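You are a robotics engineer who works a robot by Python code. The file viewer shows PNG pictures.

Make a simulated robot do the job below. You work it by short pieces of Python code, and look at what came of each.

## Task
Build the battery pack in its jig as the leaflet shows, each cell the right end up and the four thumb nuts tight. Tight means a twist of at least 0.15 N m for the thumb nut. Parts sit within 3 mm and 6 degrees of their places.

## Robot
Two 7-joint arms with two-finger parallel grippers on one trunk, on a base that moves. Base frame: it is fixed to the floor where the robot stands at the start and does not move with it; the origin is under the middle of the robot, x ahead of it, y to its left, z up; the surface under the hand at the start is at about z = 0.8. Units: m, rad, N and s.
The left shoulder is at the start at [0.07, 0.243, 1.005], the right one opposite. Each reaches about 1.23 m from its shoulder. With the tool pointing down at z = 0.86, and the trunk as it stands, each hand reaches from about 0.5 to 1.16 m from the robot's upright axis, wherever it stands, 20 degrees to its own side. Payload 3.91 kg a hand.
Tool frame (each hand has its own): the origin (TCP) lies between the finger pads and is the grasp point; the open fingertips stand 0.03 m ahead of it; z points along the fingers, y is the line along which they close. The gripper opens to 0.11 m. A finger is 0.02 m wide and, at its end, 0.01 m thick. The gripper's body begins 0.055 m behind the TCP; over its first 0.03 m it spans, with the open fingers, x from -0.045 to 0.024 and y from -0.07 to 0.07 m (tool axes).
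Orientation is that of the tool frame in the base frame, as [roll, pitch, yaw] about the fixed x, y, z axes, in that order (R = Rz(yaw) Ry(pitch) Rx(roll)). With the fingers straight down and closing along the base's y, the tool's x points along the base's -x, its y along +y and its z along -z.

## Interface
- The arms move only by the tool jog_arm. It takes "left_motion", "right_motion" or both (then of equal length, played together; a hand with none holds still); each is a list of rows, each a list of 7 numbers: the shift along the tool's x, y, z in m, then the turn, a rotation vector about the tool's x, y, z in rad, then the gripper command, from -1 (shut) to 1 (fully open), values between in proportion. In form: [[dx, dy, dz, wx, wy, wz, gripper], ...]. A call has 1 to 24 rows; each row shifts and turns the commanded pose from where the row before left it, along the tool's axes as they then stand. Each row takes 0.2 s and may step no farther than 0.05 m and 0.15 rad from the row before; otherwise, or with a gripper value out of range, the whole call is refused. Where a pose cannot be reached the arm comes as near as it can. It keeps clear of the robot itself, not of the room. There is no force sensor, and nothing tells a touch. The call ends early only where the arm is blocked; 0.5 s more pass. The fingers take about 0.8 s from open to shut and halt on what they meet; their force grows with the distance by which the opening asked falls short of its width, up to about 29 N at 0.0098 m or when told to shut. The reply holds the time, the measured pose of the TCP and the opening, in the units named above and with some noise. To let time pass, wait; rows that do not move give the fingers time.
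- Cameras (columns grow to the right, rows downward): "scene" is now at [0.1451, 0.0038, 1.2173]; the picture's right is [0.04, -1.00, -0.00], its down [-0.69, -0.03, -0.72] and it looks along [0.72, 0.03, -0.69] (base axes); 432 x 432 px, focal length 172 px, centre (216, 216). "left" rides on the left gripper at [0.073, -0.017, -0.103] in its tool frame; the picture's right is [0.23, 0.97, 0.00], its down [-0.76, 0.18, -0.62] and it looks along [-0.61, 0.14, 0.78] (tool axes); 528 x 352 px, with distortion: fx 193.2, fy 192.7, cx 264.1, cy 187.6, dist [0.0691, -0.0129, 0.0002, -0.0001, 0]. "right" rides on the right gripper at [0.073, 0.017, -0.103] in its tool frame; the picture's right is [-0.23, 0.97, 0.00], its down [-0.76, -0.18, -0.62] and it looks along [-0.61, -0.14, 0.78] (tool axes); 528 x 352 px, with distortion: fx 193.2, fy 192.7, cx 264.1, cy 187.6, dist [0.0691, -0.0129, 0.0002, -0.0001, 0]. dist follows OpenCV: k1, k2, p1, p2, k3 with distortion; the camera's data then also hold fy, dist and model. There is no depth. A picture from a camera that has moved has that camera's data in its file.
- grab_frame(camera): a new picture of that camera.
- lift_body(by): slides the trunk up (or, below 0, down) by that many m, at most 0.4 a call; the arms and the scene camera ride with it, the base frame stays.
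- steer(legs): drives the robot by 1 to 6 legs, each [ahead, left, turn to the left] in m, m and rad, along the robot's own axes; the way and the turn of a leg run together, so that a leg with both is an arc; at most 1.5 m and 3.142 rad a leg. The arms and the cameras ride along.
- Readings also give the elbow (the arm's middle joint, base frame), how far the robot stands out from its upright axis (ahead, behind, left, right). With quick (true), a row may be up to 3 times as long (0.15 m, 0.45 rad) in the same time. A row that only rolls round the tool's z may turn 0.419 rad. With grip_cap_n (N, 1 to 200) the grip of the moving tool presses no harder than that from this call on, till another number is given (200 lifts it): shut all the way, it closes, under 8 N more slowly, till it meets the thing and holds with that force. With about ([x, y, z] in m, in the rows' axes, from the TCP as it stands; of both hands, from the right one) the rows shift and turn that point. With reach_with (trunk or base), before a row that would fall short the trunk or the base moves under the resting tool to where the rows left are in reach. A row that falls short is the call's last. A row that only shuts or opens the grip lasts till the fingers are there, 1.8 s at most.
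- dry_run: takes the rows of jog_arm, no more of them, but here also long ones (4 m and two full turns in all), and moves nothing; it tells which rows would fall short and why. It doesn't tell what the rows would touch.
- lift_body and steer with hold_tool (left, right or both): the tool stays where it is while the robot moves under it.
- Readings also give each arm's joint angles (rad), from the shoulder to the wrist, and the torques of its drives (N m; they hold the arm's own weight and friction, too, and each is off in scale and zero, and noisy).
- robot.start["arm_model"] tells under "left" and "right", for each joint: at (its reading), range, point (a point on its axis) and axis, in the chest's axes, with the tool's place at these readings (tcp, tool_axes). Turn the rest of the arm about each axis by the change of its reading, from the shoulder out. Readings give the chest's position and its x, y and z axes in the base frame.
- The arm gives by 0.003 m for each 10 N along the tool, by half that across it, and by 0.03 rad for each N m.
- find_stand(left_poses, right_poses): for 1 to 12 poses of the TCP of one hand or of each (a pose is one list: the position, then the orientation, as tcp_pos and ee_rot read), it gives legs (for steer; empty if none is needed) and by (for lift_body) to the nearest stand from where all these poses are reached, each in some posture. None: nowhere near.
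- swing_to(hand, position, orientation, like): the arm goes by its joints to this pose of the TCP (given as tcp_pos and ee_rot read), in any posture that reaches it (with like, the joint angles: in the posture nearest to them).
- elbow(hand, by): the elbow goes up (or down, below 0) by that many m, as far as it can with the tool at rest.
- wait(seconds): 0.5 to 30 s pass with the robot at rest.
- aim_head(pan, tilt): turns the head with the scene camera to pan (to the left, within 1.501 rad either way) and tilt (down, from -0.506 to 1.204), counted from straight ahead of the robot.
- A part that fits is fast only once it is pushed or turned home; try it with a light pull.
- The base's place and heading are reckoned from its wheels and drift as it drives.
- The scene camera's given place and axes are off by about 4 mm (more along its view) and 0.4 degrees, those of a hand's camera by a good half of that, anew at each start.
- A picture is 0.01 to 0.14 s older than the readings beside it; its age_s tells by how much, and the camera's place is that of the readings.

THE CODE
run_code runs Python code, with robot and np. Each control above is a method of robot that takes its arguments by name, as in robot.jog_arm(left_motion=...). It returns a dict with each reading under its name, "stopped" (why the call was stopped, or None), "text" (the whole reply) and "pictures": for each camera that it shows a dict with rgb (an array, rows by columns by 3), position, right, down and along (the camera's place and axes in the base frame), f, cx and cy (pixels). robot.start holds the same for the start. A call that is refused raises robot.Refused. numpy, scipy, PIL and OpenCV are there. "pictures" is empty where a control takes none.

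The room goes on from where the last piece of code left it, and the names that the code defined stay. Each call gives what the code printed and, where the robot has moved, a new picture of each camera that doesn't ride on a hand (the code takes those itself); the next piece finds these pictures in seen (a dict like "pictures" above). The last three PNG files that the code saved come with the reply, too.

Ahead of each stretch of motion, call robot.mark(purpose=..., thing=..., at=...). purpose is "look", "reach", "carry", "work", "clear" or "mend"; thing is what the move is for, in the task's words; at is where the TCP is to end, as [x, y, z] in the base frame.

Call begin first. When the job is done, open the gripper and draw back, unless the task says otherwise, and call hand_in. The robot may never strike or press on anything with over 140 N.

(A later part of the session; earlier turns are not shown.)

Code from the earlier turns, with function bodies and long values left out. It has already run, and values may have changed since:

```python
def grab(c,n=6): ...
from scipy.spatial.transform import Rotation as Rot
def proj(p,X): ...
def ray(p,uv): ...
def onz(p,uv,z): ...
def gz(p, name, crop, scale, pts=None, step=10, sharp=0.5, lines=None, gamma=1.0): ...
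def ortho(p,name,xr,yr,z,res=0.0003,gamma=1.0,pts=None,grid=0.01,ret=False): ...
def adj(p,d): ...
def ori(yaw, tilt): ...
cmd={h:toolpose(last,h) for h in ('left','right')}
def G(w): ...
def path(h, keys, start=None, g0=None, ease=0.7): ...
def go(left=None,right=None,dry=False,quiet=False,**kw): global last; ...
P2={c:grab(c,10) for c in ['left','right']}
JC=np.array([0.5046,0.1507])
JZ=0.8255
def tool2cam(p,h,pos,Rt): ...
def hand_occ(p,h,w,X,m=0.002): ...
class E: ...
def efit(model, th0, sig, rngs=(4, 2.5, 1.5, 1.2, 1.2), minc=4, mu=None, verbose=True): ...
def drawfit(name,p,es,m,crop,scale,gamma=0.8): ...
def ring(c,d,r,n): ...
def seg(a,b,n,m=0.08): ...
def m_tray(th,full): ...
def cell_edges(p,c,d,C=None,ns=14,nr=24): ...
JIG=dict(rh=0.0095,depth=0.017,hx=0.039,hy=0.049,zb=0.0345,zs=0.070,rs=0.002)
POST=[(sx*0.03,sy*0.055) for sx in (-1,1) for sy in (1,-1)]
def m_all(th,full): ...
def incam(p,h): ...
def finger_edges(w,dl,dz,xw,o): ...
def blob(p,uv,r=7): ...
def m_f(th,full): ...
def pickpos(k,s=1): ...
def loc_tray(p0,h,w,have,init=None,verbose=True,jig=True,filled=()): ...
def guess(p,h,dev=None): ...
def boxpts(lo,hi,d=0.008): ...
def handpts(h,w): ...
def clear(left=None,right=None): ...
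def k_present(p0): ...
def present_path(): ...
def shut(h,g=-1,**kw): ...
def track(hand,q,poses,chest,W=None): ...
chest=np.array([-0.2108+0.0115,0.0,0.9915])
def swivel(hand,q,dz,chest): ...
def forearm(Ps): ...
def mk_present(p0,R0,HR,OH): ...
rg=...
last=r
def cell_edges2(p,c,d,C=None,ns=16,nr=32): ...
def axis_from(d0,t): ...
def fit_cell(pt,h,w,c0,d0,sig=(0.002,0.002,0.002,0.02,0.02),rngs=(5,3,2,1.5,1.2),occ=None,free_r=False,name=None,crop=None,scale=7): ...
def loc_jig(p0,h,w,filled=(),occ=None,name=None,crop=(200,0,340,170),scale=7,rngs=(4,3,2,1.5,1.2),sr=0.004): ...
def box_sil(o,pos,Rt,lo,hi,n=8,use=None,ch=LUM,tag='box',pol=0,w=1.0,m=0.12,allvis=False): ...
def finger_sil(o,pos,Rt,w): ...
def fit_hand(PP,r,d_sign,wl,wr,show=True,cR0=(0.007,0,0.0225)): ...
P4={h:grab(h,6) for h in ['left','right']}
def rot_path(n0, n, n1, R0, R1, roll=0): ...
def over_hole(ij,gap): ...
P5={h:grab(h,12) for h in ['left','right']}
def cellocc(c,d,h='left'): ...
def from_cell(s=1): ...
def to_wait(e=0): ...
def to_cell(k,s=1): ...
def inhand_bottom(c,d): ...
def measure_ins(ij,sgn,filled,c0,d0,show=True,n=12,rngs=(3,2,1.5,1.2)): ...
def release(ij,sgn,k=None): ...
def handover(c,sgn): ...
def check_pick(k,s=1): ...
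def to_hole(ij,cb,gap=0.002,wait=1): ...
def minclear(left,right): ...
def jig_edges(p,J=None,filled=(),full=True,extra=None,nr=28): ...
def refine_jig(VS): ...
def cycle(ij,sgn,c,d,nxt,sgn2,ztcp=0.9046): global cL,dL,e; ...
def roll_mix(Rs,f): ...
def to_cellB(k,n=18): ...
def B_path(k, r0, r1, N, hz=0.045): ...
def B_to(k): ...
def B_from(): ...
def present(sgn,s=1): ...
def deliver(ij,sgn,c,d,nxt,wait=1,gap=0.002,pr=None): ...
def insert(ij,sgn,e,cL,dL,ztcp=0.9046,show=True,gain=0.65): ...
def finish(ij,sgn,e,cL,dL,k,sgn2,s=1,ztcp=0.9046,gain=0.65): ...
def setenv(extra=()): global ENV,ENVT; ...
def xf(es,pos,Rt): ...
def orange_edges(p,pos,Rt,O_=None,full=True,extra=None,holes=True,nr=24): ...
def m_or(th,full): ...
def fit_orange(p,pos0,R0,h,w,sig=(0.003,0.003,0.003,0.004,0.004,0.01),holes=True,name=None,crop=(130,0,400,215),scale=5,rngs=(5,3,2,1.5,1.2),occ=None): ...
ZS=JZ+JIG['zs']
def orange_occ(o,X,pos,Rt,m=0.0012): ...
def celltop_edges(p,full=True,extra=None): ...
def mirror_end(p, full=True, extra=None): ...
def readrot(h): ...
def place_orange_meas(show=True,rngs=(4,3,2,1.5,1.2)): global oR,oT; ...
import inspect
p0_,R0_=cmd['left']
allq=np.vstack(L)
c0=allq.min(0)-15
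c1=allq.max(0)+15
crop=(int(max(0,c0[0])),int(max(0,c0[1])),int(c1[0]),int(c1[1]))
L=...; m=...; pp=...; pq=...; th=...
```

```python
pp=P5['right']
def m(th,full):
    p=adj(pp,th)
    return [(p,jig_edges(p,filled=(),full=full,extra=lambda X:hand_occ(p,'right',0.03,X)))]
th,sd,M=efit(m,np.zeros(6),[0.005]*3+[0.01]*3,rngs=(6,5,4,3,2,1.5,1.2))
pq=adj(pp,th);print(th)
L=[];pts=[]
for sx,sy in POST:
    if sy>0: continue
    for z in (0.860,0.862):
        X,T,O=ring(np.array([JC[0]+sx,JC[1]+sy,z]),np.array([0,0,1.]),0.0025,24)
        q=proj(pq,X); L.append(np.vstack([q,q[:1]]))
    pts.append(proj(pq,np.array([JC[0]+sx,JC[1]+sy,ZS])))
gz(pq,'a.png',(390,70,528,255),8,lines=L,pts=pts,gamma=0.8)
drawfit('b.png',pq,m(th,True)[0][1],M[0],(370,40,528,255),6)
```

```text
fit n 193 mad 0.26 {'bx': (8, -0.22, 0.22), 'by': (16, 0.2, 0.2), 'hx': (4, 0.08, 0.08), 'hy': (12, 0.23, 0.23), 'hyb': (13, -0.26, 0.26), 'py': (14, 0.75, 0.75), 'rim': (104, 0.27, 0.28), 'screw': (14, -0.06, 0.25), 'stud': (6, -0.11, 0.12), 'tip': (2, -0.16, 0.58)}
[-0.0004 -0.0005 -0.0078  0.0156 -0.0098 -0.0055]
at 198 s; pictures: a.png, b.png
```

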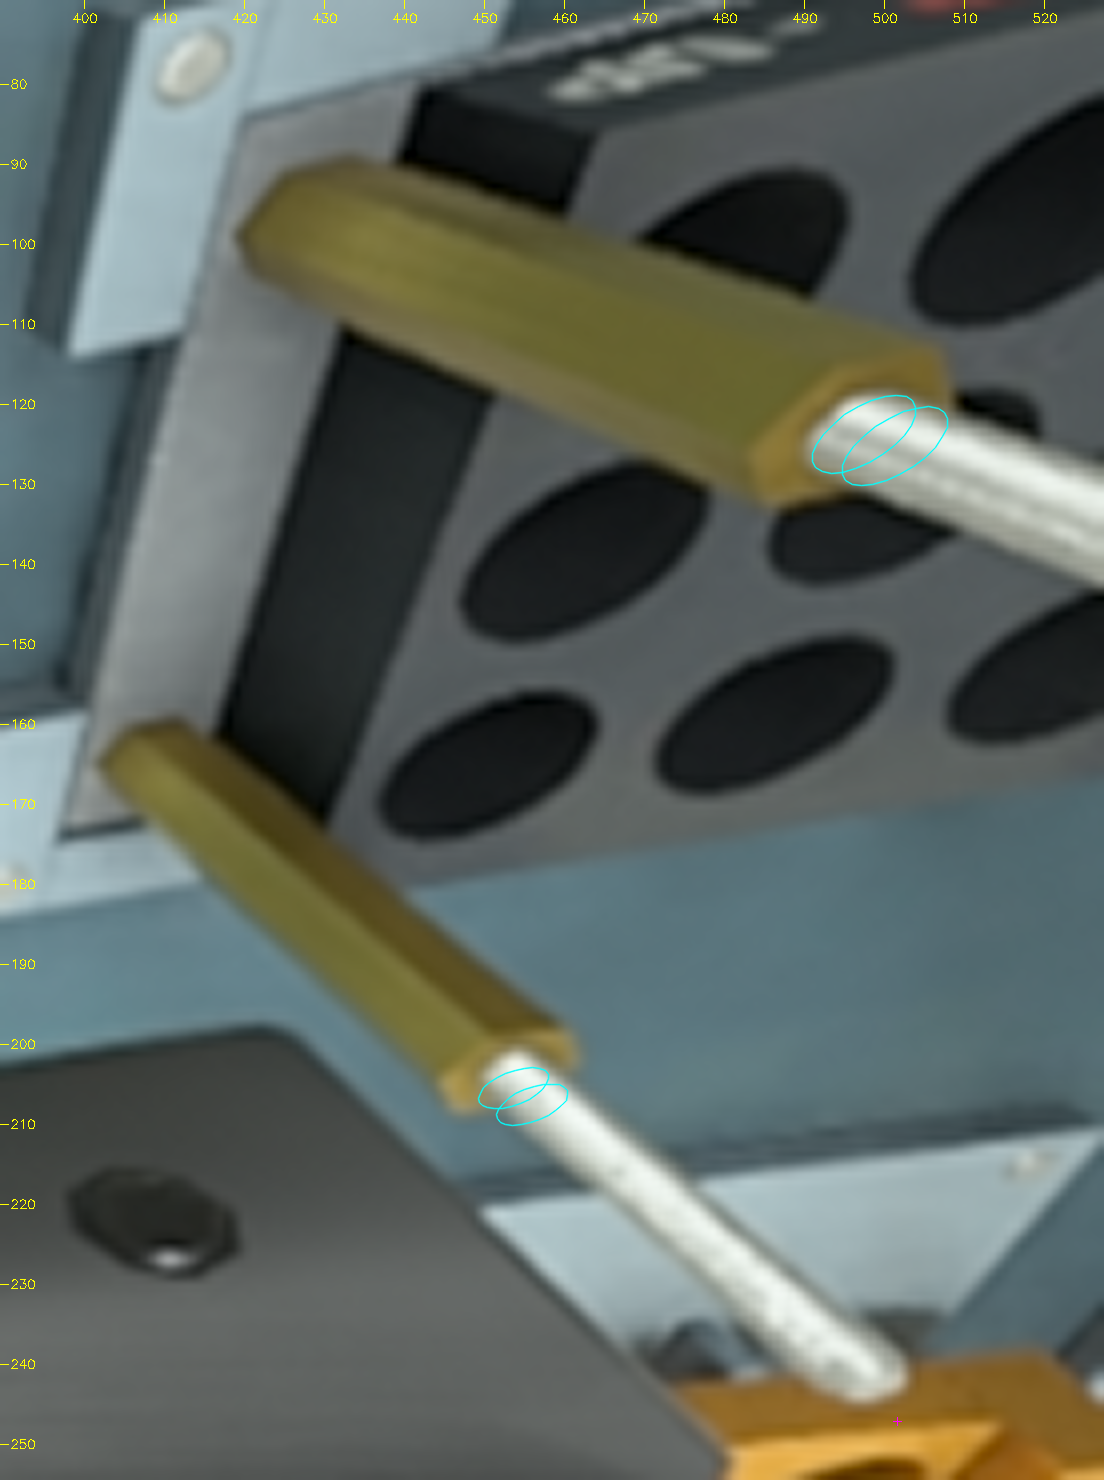

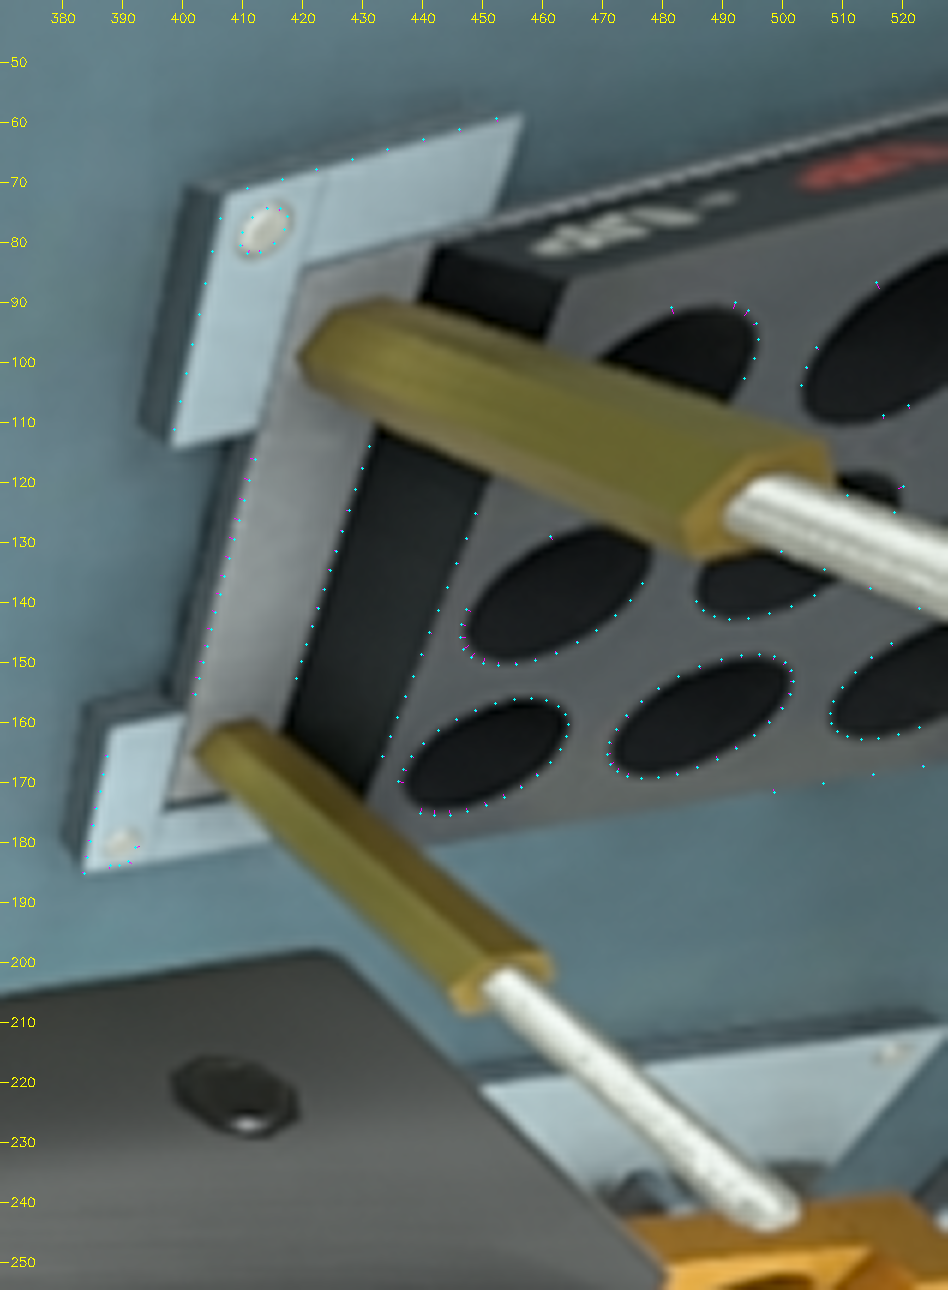

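```python
for p_ in (pp,pq):
    c=[]
    for uv in ((408.5,165),(453,203.3),(497.7,242)):
        d=ray(p_,np.array(uv)); d=np.ravel(d[-1] if isinstance(d,tuple) else d); c.append(-d[2]/np.hypot(d[0],d[1]))
    f=(c[0]-c[1])/(c[0]-c[2]); zb=JZ+JIG['zp']; print(f, zb+f*(ZS-zb))
pa=grab('left',12); gz(pa,'a.png',(195,30,370,170),8,gamma=1.0)
ps=grab('scene',12); gz(ps,'b.png',(155,150,215,205),20)
```

```text
0.6157010209805212 0.8601386649261548
0.6136472911507999 0.8599617954244443
at 198 s; pictures: a.png, b.png
```

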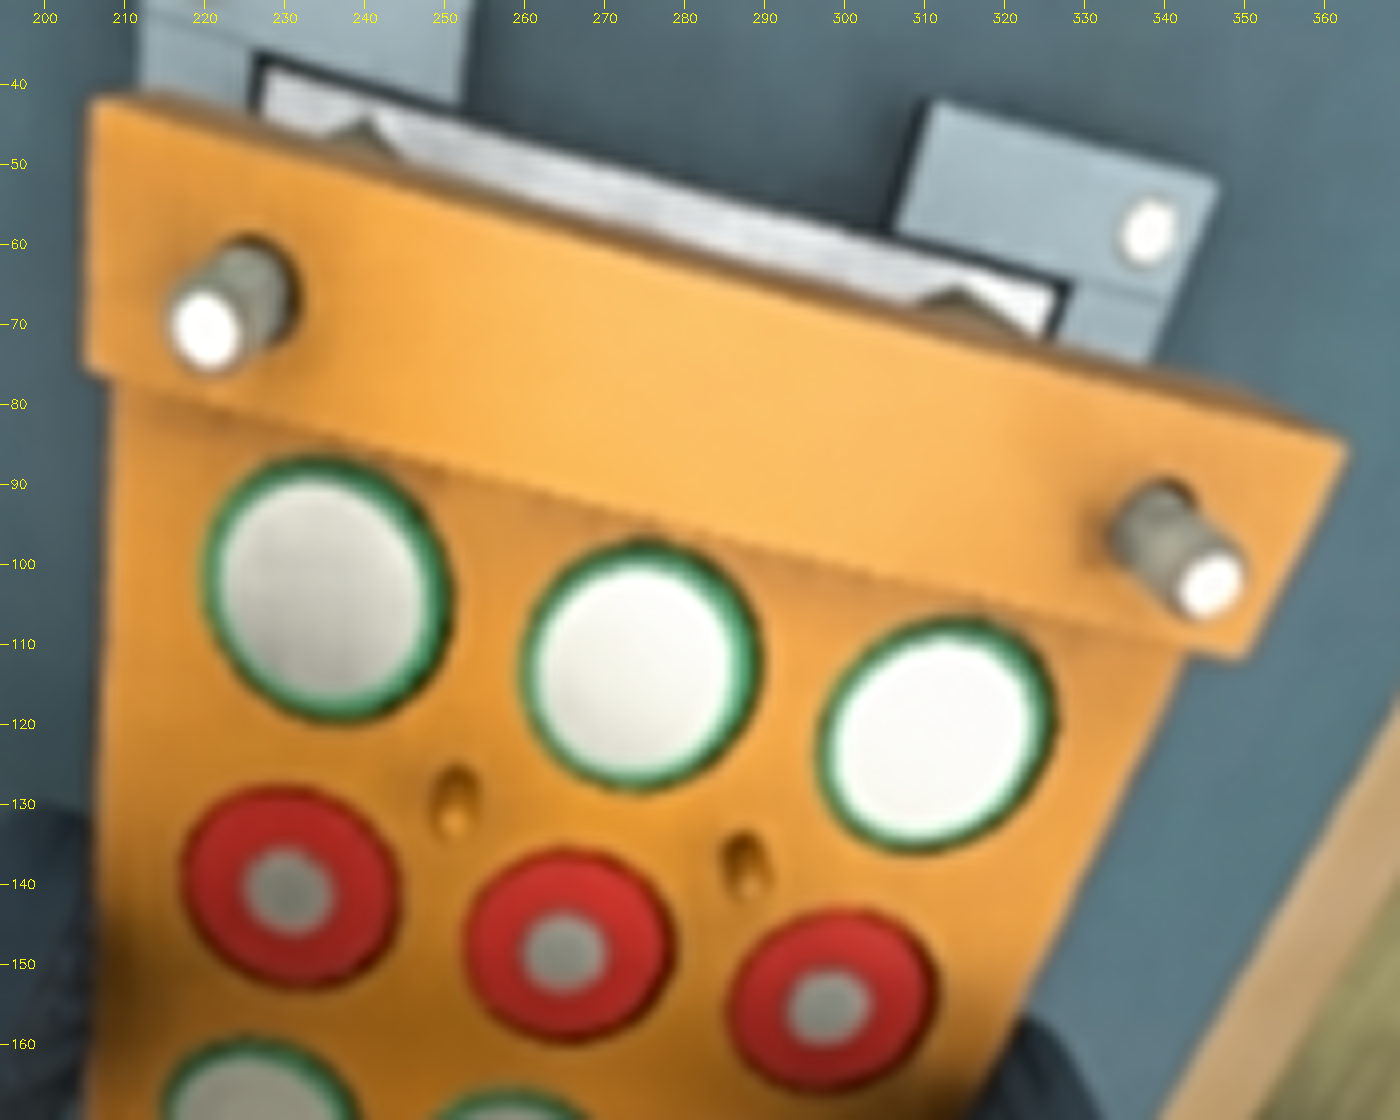

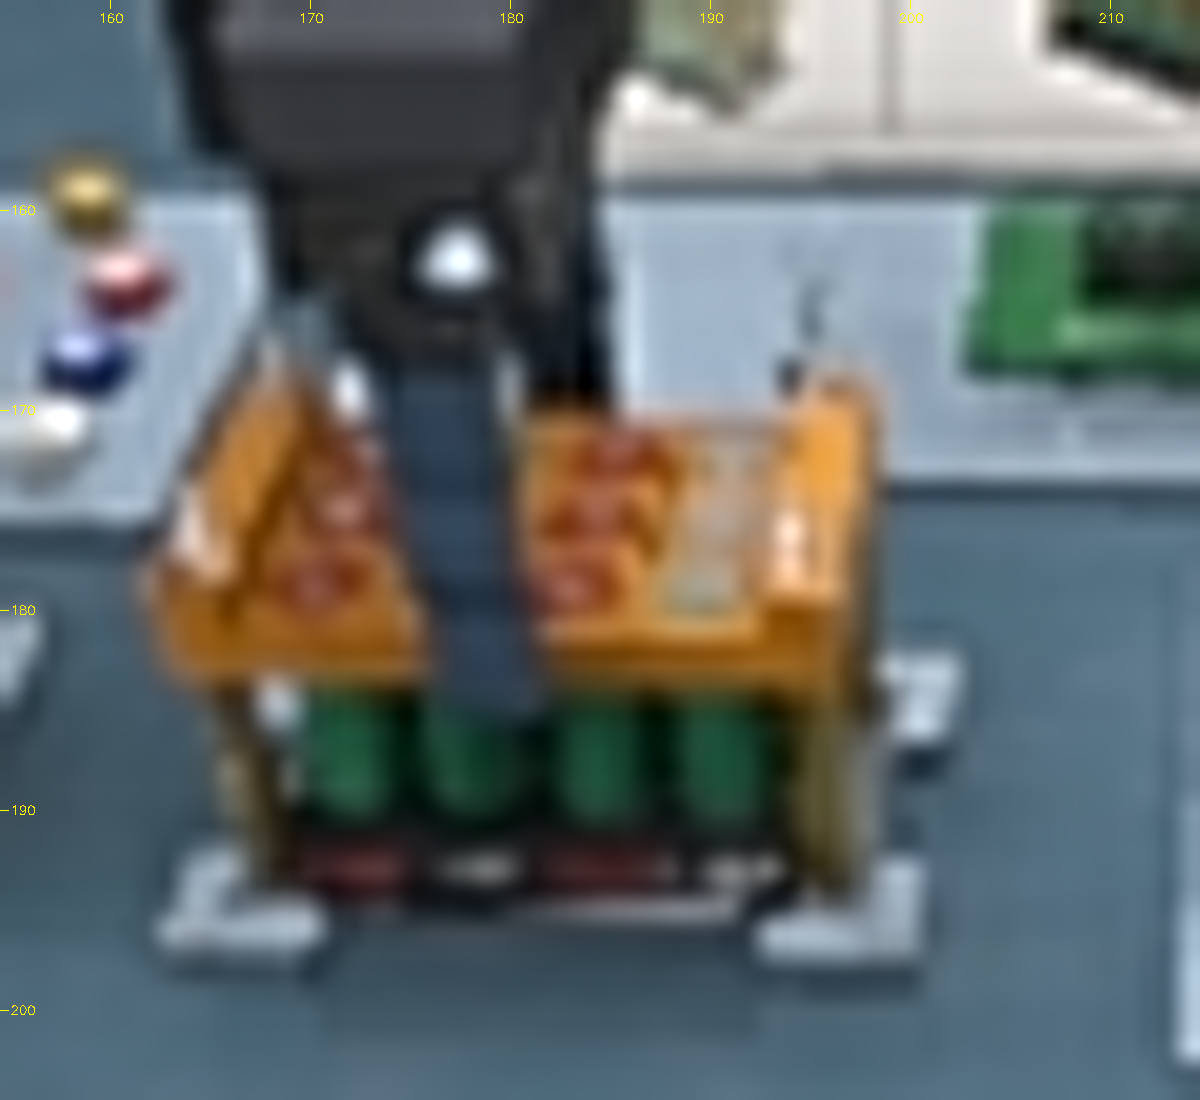

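```python
PR=grab('right',16)
gz(PR,'a.png',(0,0,528,352),3,step=50)
gz(PR,'b.png',(190,20,370,215),8)
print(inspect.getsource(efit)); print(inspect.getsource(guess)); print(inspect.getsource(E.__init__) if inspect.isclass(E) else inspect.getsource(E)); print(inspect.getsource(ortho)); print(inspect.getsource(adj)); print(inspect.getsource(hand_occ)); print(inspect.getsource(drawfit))
```

```text
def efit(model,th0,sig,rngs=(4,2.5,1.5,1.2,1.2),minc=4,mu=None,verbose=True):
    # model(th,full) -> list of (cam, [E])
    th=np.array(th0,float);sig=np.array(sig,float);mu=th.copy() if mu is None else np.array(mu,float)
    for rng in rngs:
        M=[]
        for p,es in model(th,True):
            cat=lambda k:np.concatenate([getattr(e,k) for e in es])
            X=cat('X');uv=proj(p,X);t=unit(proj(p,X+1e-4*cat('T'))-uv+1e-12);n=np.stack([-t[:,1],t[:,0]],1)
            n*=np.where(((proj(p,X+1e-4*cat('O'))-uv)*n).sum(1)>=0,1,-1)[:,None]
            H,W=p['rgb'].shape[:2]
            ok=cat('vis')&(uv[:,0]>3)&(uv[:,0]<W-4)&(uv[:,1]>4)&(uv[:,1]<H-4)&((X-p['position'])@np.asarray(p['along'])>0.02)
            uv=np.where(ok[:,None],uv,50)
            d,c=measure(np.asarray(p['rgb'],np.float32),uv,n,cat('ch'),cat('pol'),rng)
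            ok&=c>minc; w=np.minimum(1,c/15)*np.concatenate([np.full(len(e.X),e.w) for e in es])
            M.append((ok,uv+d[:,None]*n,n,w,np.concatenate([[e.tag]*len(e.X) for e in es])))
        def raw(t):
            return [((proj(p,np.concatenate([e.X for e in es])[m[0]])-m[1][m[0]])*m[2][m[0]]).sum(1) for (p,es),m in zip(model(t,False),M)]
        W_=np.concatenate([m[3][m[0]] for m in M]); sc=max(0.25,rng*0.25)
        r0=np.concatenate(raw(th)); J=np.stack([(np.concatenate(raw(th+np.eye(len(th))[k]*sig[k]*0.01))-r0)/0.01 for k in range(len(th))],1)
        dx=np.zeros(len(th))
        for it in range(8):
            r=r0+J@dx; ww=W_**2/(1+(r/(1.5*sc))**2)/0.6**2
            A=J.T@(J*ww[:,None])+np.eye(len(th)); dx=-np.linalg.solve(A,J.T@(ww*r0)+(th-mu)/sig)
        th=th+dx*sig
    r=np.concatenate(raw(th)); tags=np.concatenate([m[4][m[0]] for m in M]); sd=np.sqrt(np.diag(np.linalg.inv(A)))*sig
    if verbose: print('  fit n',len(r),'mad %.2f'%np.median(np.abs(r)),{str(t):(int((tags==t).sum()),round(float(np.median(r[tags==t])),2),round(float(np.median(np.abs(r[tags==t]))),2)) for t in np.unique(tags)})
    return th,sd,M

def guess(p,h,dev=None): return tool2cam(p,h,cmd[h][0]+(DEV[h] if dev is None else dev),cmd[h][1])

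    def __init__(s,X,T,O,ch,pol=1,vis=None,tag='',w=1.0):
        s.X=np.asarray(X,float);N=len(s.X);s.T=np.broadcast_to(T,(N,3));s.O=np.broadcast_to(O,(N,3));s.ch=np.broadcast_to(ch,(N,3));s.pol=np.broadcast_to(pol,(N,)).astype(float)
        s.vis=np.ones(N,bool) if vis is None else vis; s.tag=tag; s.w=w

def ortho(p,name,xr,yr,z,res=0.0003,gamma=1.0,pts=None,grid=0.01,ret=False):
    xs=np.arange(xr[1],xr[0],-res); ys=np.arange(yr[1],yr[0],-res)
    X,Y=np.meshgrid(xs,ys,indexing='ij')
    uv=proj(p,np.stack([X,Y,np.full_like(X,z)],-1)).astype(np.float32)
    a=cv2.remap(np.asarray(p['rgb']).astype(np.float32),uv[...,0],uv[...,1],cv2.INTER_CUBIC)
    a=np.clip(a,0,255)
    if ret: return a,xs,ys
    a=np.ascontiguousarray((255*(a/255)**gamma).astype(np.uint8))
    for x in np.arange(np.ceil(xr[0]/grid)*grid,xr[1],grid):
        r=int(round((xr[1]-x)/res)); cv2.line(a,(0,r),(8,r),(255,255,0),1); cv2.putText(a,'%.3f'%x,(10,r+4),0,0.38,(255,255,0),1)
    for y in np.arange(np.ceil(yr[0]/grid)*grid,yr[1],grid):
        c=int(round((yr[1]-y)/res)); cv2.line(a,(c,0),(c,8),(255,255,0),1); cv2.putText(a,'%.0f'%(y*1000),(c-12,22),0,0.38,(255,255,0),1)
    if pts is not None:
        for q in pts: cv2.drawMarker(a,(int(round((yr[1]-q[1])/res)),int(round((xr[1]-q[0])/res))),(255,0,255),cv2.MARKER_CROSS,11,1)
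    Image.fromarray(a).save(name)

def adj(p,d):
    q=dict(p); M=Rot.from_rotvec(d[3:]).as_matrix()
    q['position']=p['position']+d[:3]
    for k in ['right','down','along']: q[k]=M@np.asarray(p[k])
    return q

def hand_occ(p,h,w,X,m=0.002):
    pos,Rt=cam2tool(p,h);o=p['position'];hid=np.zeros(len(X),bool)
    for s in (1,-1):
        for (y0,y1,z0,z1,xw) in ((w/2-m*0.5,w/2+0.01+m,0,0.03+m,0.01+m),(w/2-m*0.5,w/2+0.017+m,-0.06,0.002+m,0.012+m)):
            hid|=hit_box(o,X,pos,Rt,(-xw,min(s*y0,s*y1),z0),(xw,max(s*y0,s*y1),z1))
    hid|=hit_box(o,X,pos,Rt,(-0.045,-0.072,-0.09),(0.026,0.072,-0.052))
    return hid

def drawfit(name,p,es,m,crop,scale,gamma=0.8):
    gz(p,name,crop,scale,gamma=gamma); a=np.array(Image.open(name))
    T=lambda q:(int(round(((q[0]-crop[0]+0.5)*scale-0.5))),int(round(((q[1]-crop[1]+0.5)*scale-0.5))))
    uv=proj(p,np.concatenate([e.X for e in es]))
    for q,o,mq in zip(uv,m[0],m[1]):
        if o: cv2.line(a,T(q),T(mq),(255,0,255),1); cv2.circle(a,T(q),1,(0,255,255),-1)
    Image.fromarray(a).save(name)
at 198 s; pictures: a.png, b.png
```

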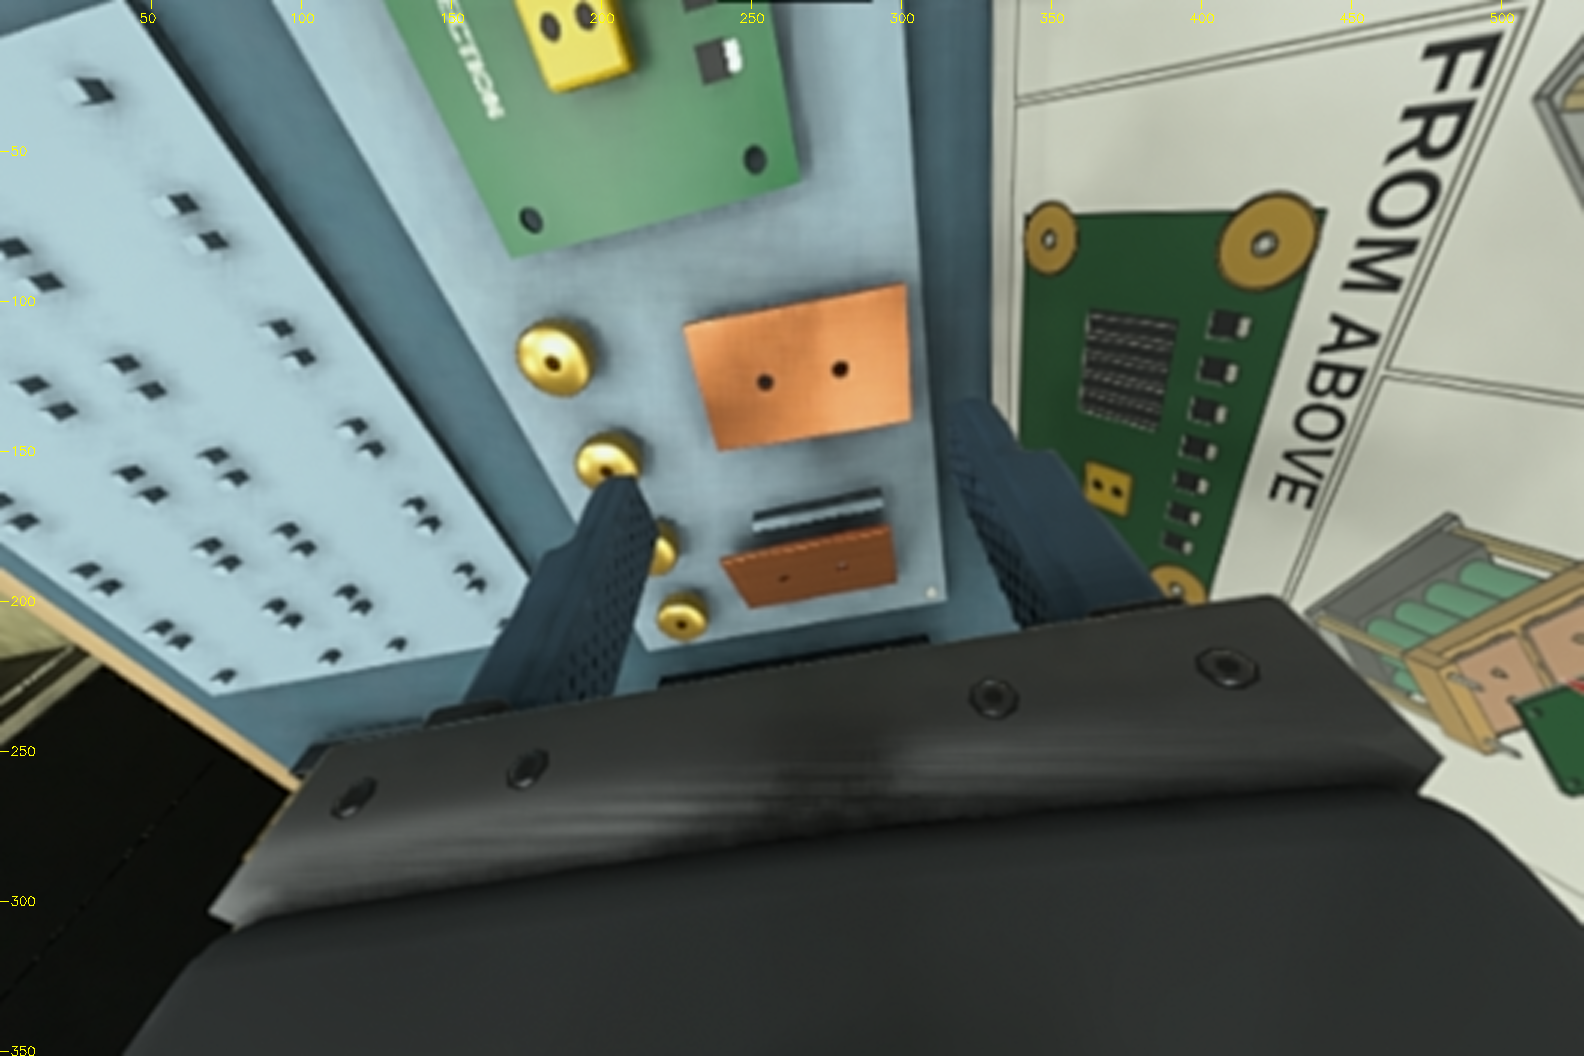

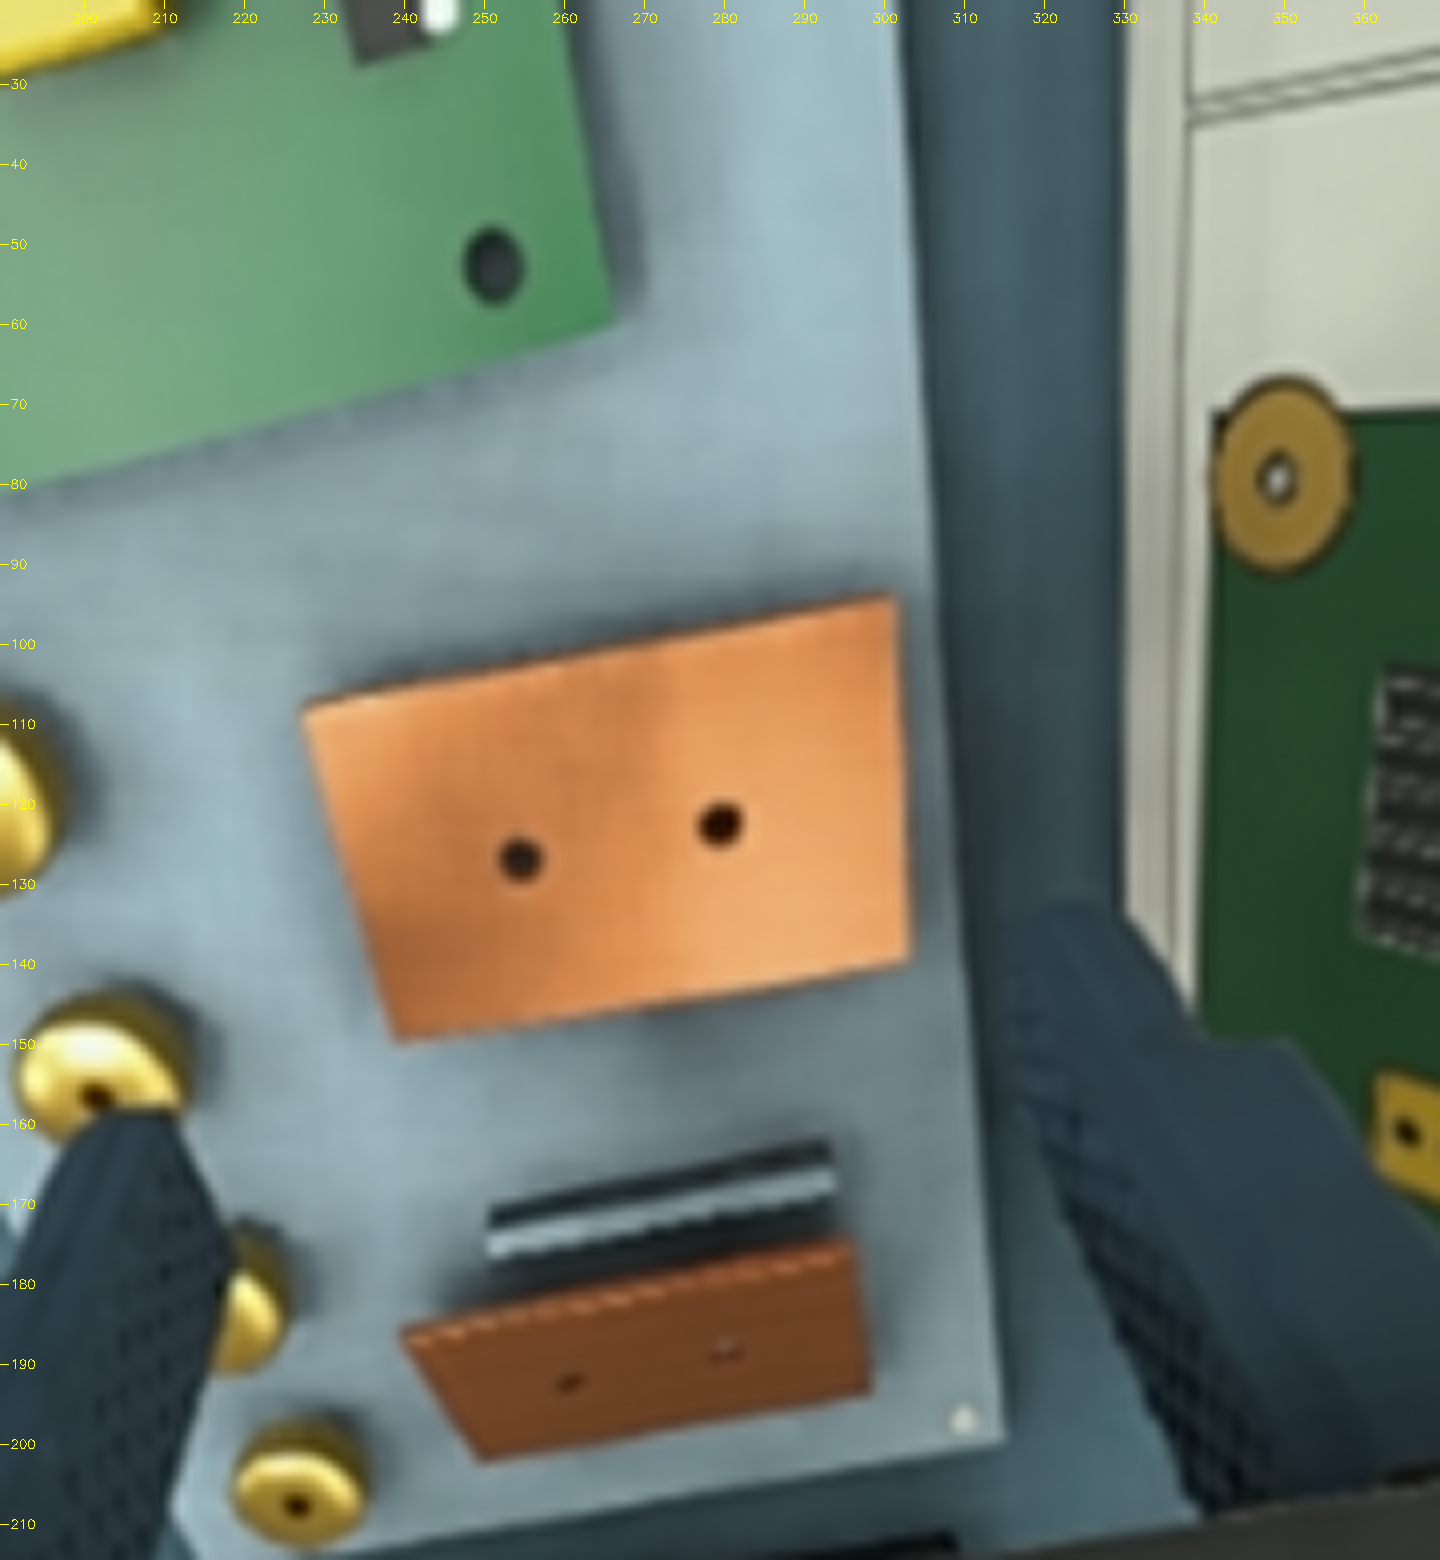

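```python
CU=dict(hx=0.033,hy=0.021,rh=0.0022,t=0.002)
CUCH=np.array([1.,0,-1])
def cu_edges(p,pos,Rt,C_=None,full=True,extra=None,holes=True):
    C_=C_ or CU;es=[];o=p['position'];ex,ey,ez=Rt.T
    ol=Rt.T@(o-pos)
    for s in (1,-1):
        dz=-C_['t'] if s*ol[0]>C_['hx'] else 0
        X,T=seg(pos+ex*s*C_['hx']-ey*C_['hy']+ez*dz,pos+ex*s*C_['hx']+ey*C_['hy']+ez*dz,14); es.append(E(X,T,-s*ex,CUCH,tag='cx%d'%s))
        dz=-C_['t'] if s*ol[1]>C_['hy'] else 0
        X,T=seg(pos+ey*s*C_['hy']-ex*C_['hx']+ez*dz,pos+ey*s*C_['hy']+ex*C_['hx']+ez*dz,20); es.append(E(X,T,-s*ey,CUCH,tag='cy%d'%s))
        X,T,O=ring(pos+ex*s*0.012,ez,C_['rh'],14); es.append(E(X,T,O,np.array([1.,0,0]),tag='chole',vis=np.full(14,holes)))
    if full and extra:
        for e in es: e.vis=e.vis&~extra(e.X)
    return es
pr=guess(PR,'right'); print(pr['position'],PR['position'])
uvs=np.array([(227,108),(301.5,93.5),(303.3,139),(239,149.7),(254.5,127),(279.5,122.5)])
for z in (0.815,0.817): print(np.round(np.array([onz(pr,u,z) for u in uvs])*1000,1))
def m(th,full):
    C_=dict(CU,hx=CU['hx']+th[6],hy=CU['hy']+th[7],rh=CU['rh']+th[8])
    return [(pr,cu_edges(pr,c1+th[:3],Rot.from_rotvec(th[3:6]).as_matrix(),C_,full))]
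c1=np.mean([onz(pr,u,0.816) for u in uvs[:4]],0)
th,sd,M=efit(m,[0,0,0,0,0,-0.05,0,0,0],[0.003]*3+[0.005,0.005,0.1]+[0.002,0.002,0.001])
print(c1+th[:3],th[3:6],th[6:]*1000,sd*1000)
drawfit('a.png',pr,m(th,True)[0][1],M[0],(215,80,320,160),12)
```

```text
[ 0.7447 -0.0224  0.9962] [ 0.7463 -0.0191  0.9981]
[[ 701.1  -66.6  815. ]
 [ 767.1  -70.1  815. ]
 [ 764.6 -111.7  815. ]
 [ 698.8 -108.   815. ]
 [ 720.6  -88.7  815. ]
 [ 744.5  -89.9  815. ]]
[[ 701.6  -66.1  817. ]
 [ 766.9  -69.6  817. ]
 [ 764.3 -110.7  817. ]
 [ 699.3 -107.1  817. ]
 [ 720.8  -87.9  817. ]
 [ 744.5  -89.2  817. ]]
  fit n 96 mad 0.08 {'chole': (28, -0.01, 0.14), 'cx-1': (14, -0.04, 0.08), 'cx1': (14, 0.04, 0.07), 'cy-1': (20, 0.06, 0.08), 'cy1': (20, -0.05, 0.07)}
[ 0.7328 -0.0894  0.8155] [-0.0004 -0.0008 -0.0617] [ 0.0483 -0.1332  0.1725] [0.1517 0.6672 1.795  4.9579 4.8764 4.6499 0.3453 0.2312 0.1155]
at 198 s; pictures: a.png
```

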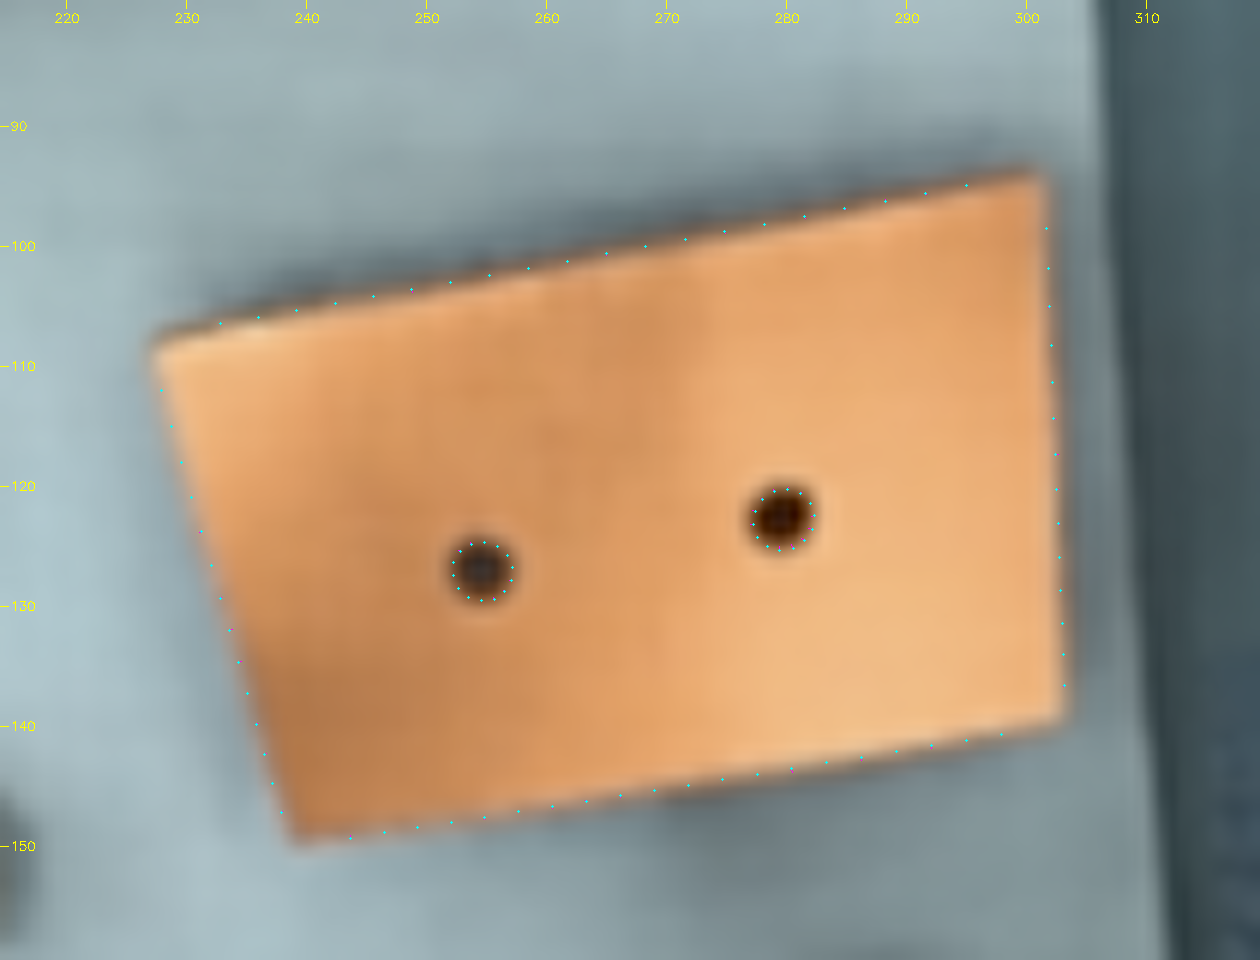

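```python
C1=c1+th[:3]; RC1=Rot.from_rotvec([0,0,th[5]]).as_matrix(); CU['rh']=0.0023
def m(th,full):
    C_=dict(CU,t=CU['t']+th[6])
    pos=c2+th[:3];Rt=Rot.from_rotvec(th[3:6]).as_matrix()
    es=cu_edges(pr,pos,Rt,C_,full,holes=False)
    X,T=seg(pos+Rt@[-0.033,0.021,0],pos+Rt@[0.033,0.021,0],20); es.append(E(X,T,Rt[:,1],np.array([1.,0,0]),tag='top',w=0.5))
    return [(pr,es)]
c2=np.array([0.7215,-0.167,0.815])
th2,sd,M=efit(m,[0,0,0,0.35,0,0,0],[0.004]*3+[0.1,0.01,0.1]+[0.001])
print(c2+th2[:3],th2[3:6],th2[6:]*1000,sd*1000)
drawfit('a.png',pr,m(th2,True)[0][1],M[0],(225,155,320,215),14)
```

```text
fit n 88 mad 0.12 {'cx-1': (14, -0.03, 0.1), 'cx1': (14, -0.02, 0.07), 'cy-1': (20, -0.02, 0.08), 'cy1': (20, 0.05, 0.14), 'top': (20, 0.38, 0.38)}
[ 0.7191 -0.171   0.8133] [0.3782 0.0034 0.0025] [1.4179] [ 0.177   0.8017  0.8649 11.4958  7.9633 10.178   0.4785]
at 198 s; pictures: a.png
```

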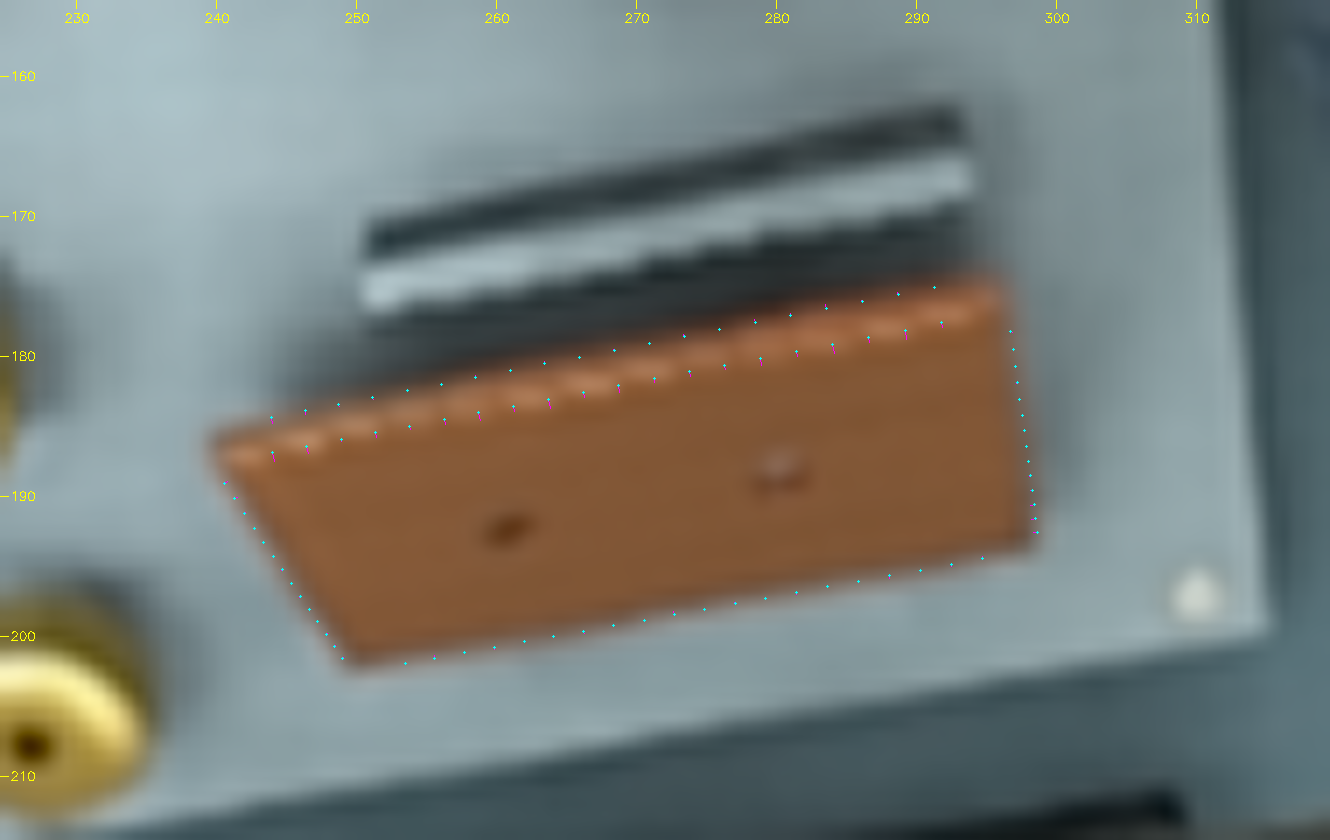

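```python
CU['t']=0.003
def fit_cu(p,pos0,R0,sig=(0.003,0.003,0.003,0.005,0.005,0.05),occ=None,holes=True,rngs=(4,2.5,1.5,1.2,1.2),name=None,crop=None,scale=8):
    f=lambda th:(pos0+th[:3],Rot.from_rotvec(th[3:6]).as_matrix()@R0)
    m=lambda th,full:[(p,cu_edges(p,*f(th),None,full,occ,holes))]
    th,sd,M=efit(m,np.zeros(6),sig,rngs=rngs)
    if name: drawfit(name,p,m(th,True)[0][1],M[0],crop,scale)
    return f(th)+(sd,)
C1,RC1,sd=fit_cu(pr,C1,RC1); print(C1,Rot.from_matrix(RC1).as_rotvec(),sd*1000)
C2=c2+th2[:3];RC2=Rot.from_rotvec(th2[3:6]).as_matrix()
print(chest, rg)
qL=last['left_joint angles']
for yaw,tilt,pk in ((90,-70,(0.50,0.39,0.95)),(100,-65,(0.47,0.39,0.96)),(110,-70,(0.44,0.38,0.95)),(80,-70,(0.53,0.39,0.95))):
    Rk=ori(yaw,tilt)
    pl=path('left',[(3,cmd['left'][0]+[0,0,0.06],None,G(0.095)),(11,pk,Rk,None)])
    tr=track('left',qL,pl,chest)
    print(yaw,tilt,np.round(tr[-1][0],2),'elbow',np.round(tr[-1][1][3],3),'wrist',np.round(tr[-1][1][5],3),'minz',min(t[1][3:,2].min() for t in tr).round(3))
    pc=tool2cam(pa,'left',np.array(pk),Rk); print('  cam',np.round(pc['position'],3),np.round([proj(pc,np.array([JC[0]+sx,JC[1]+sy,0.887])) for sx,sy in POST]).tolist())
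ps=grab('scene',8); gz(ps,'a.png',(0,80,216,300),6,step=20)
```

```text
fit n 96 mad 0.18 {'chole': (28, -0.09, 0.21), 'cx-1': (14, 0.12, 0.13), 'cx1': (14, 0.21, 0.21), 'cy-1': (20, -0.1, 0.12), 'cy1': (20, -0.29, 0.29)}
[ 0.7327 -0.0898  0.8149] [ 0.0019 -0.0005 -0.063 ] [0.1022 0.1958 0.5006 4.8057 4.881  4.9866]
[-0.1993  0.      0.9915] [[-1.1519  2.9671]
 [-0.4014  2.5656]
 [-2.5656  2.5656]
 [ 0.0349  2.5133]
 [-2.8623  2.8623]
 [-2.0071  2.0071]
 [-3.002   3.002 ]]
90 -70 [ 1.32  1.3  -1.24  1.77  2.67 -1.19  1.85] elbow [0.038 0.754 0.963] wrist [0.5   0.569 1.015] minz 0.963
  cam [0.516 0.462 1.054] [[280.0, 100.0], [283.0, 60.0], [239.0, 89.0], [248.0, 49.0]]
100 -65 [ 1.39  1.4  -1.29  1.91  2.55 -1.03  2.02] elbow [-0.011  0.769  0.981] wrist [0.44 0.56 1.04] minz 0.981
  cam [0.475 0.455 1.07 ] [[283.0, 95.0], [298.0, 52.0], [243.0, 79.0], [264.0, 38.0]]
110 -70 [ 1.36  1.5  -1.31  2.06  2.57 -0.77  2.05] elbow [-0.064  0.779  0.987] wrist [0.379 0.548 1.015] minz 0.987
  cam [0.43  0.453 1.054] [[281.0, 104.0], [305.0, 71.0], [244.0, 85.0], [273.0, 55.0]]
80 -70 [ 1.34  1.19 -1.24  1.62  2.68 -1.39  1.78] elbow [0.092 0.731 0.953] wrist [0.561 0.566 1.015] minz 0.953
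  cam [0.558 0.459 1.054] [[279.0, 97.0], [270.0, 55.0], [237.0, 90.0], [235.0, 47.0]]
at 198 s; pictures: a.png
```

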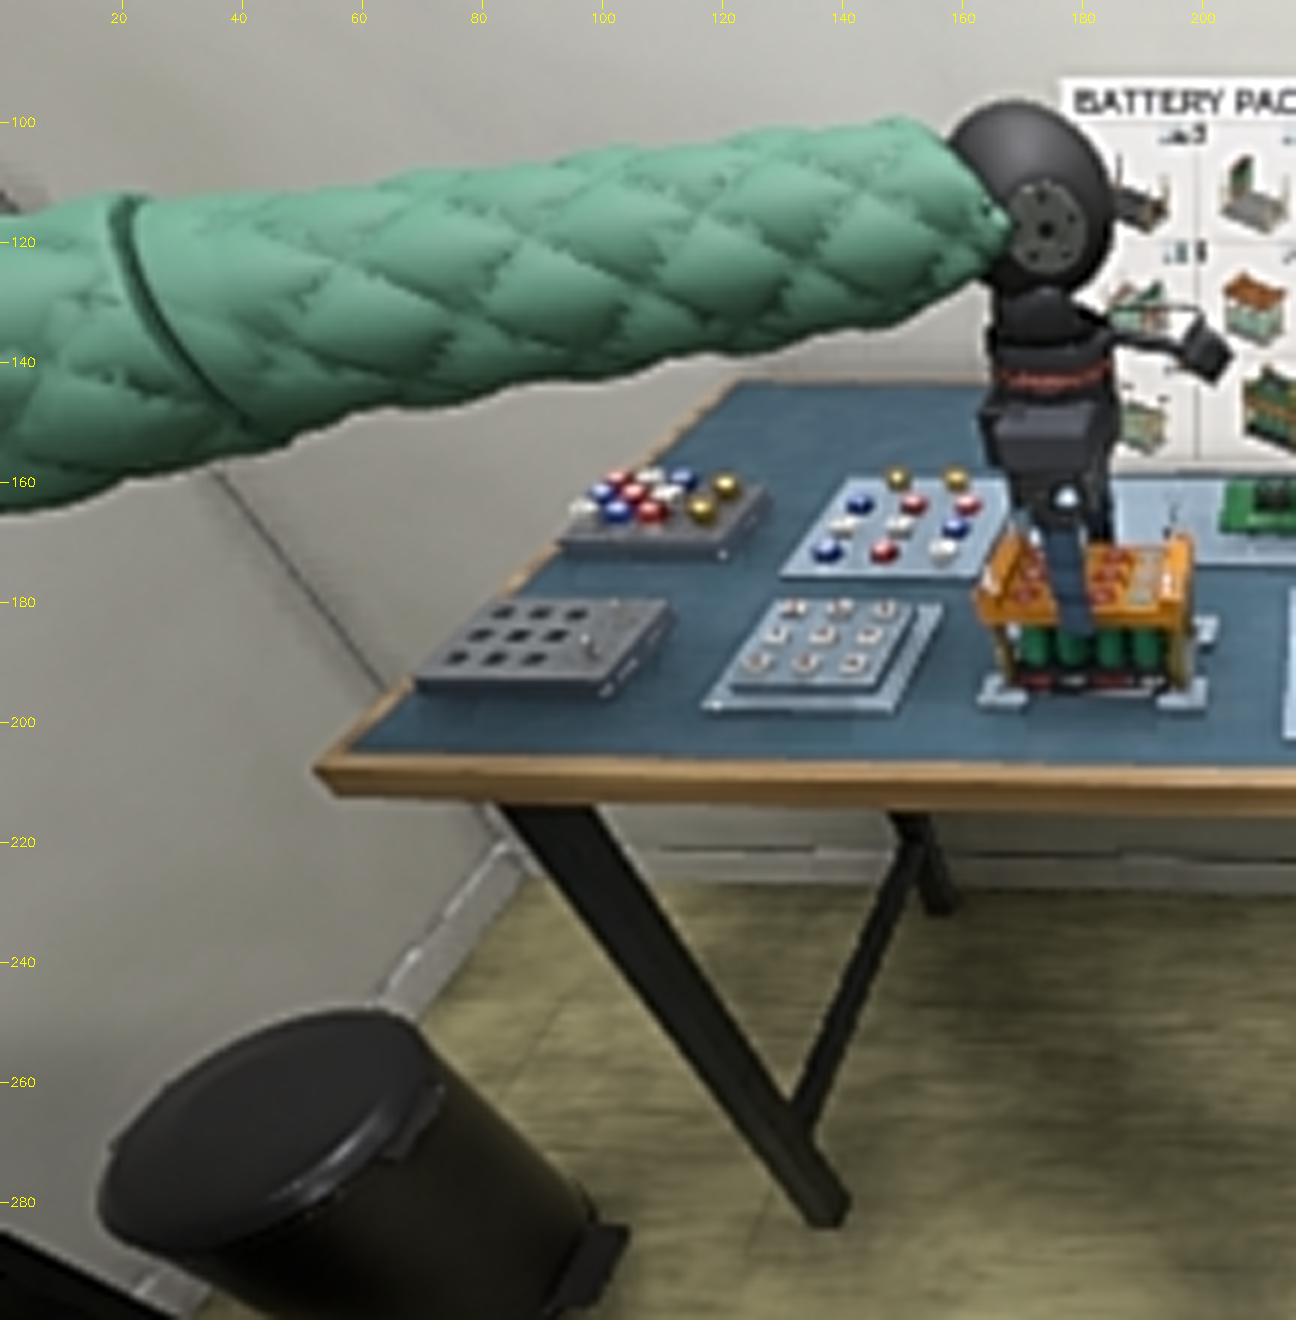

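```python
ps=grab('scene',8); gz(ps,'a.png',(0,200,160,432),6,step=20,gamma=0.6)
for uv in ((84,221),(62,250),(32,294),(93,335),(0,285)): print(uv,np.round(onz(ps,np.array(uv,float),0.0),3))
p4=P4['right']
for uv in ((198,140),(0,190),(100,167)): print(uv,[np.round(onz(p4,np.array(uv,float),z),3) for z in (0.75,0.8,0.9)])
```

```text
(84, 221) [1.069 1.345 0.   ]
(62, 250) [0.727 1.33  0.   ]
(32, 294) [0.365 1.29  0.   ]
(93, 335) [0.147 0.739 0.   ]
(0, 285) [0.418 1.57  0.   ]
(198, 140) [array([0.17 , 0.762, 0.75 ]), array([0.231, 0.63 , 0.8  ]), array([0.354, 0.366, 0.9  ])]
(0, 190) [array([-0.644,  0.648,  0.75 ]), array([-0.44 ,  0.536,  0.8  ]), array([-0.034,  0.311,  0.9  ])]
(100, 167) [array([-0.226,  0.684,  0.75 ]), array([-0.096,  0.566,  0.8  ]), array([0.165, 0.329, 0.9  ])]
at 198 s; pictures: a.png
```

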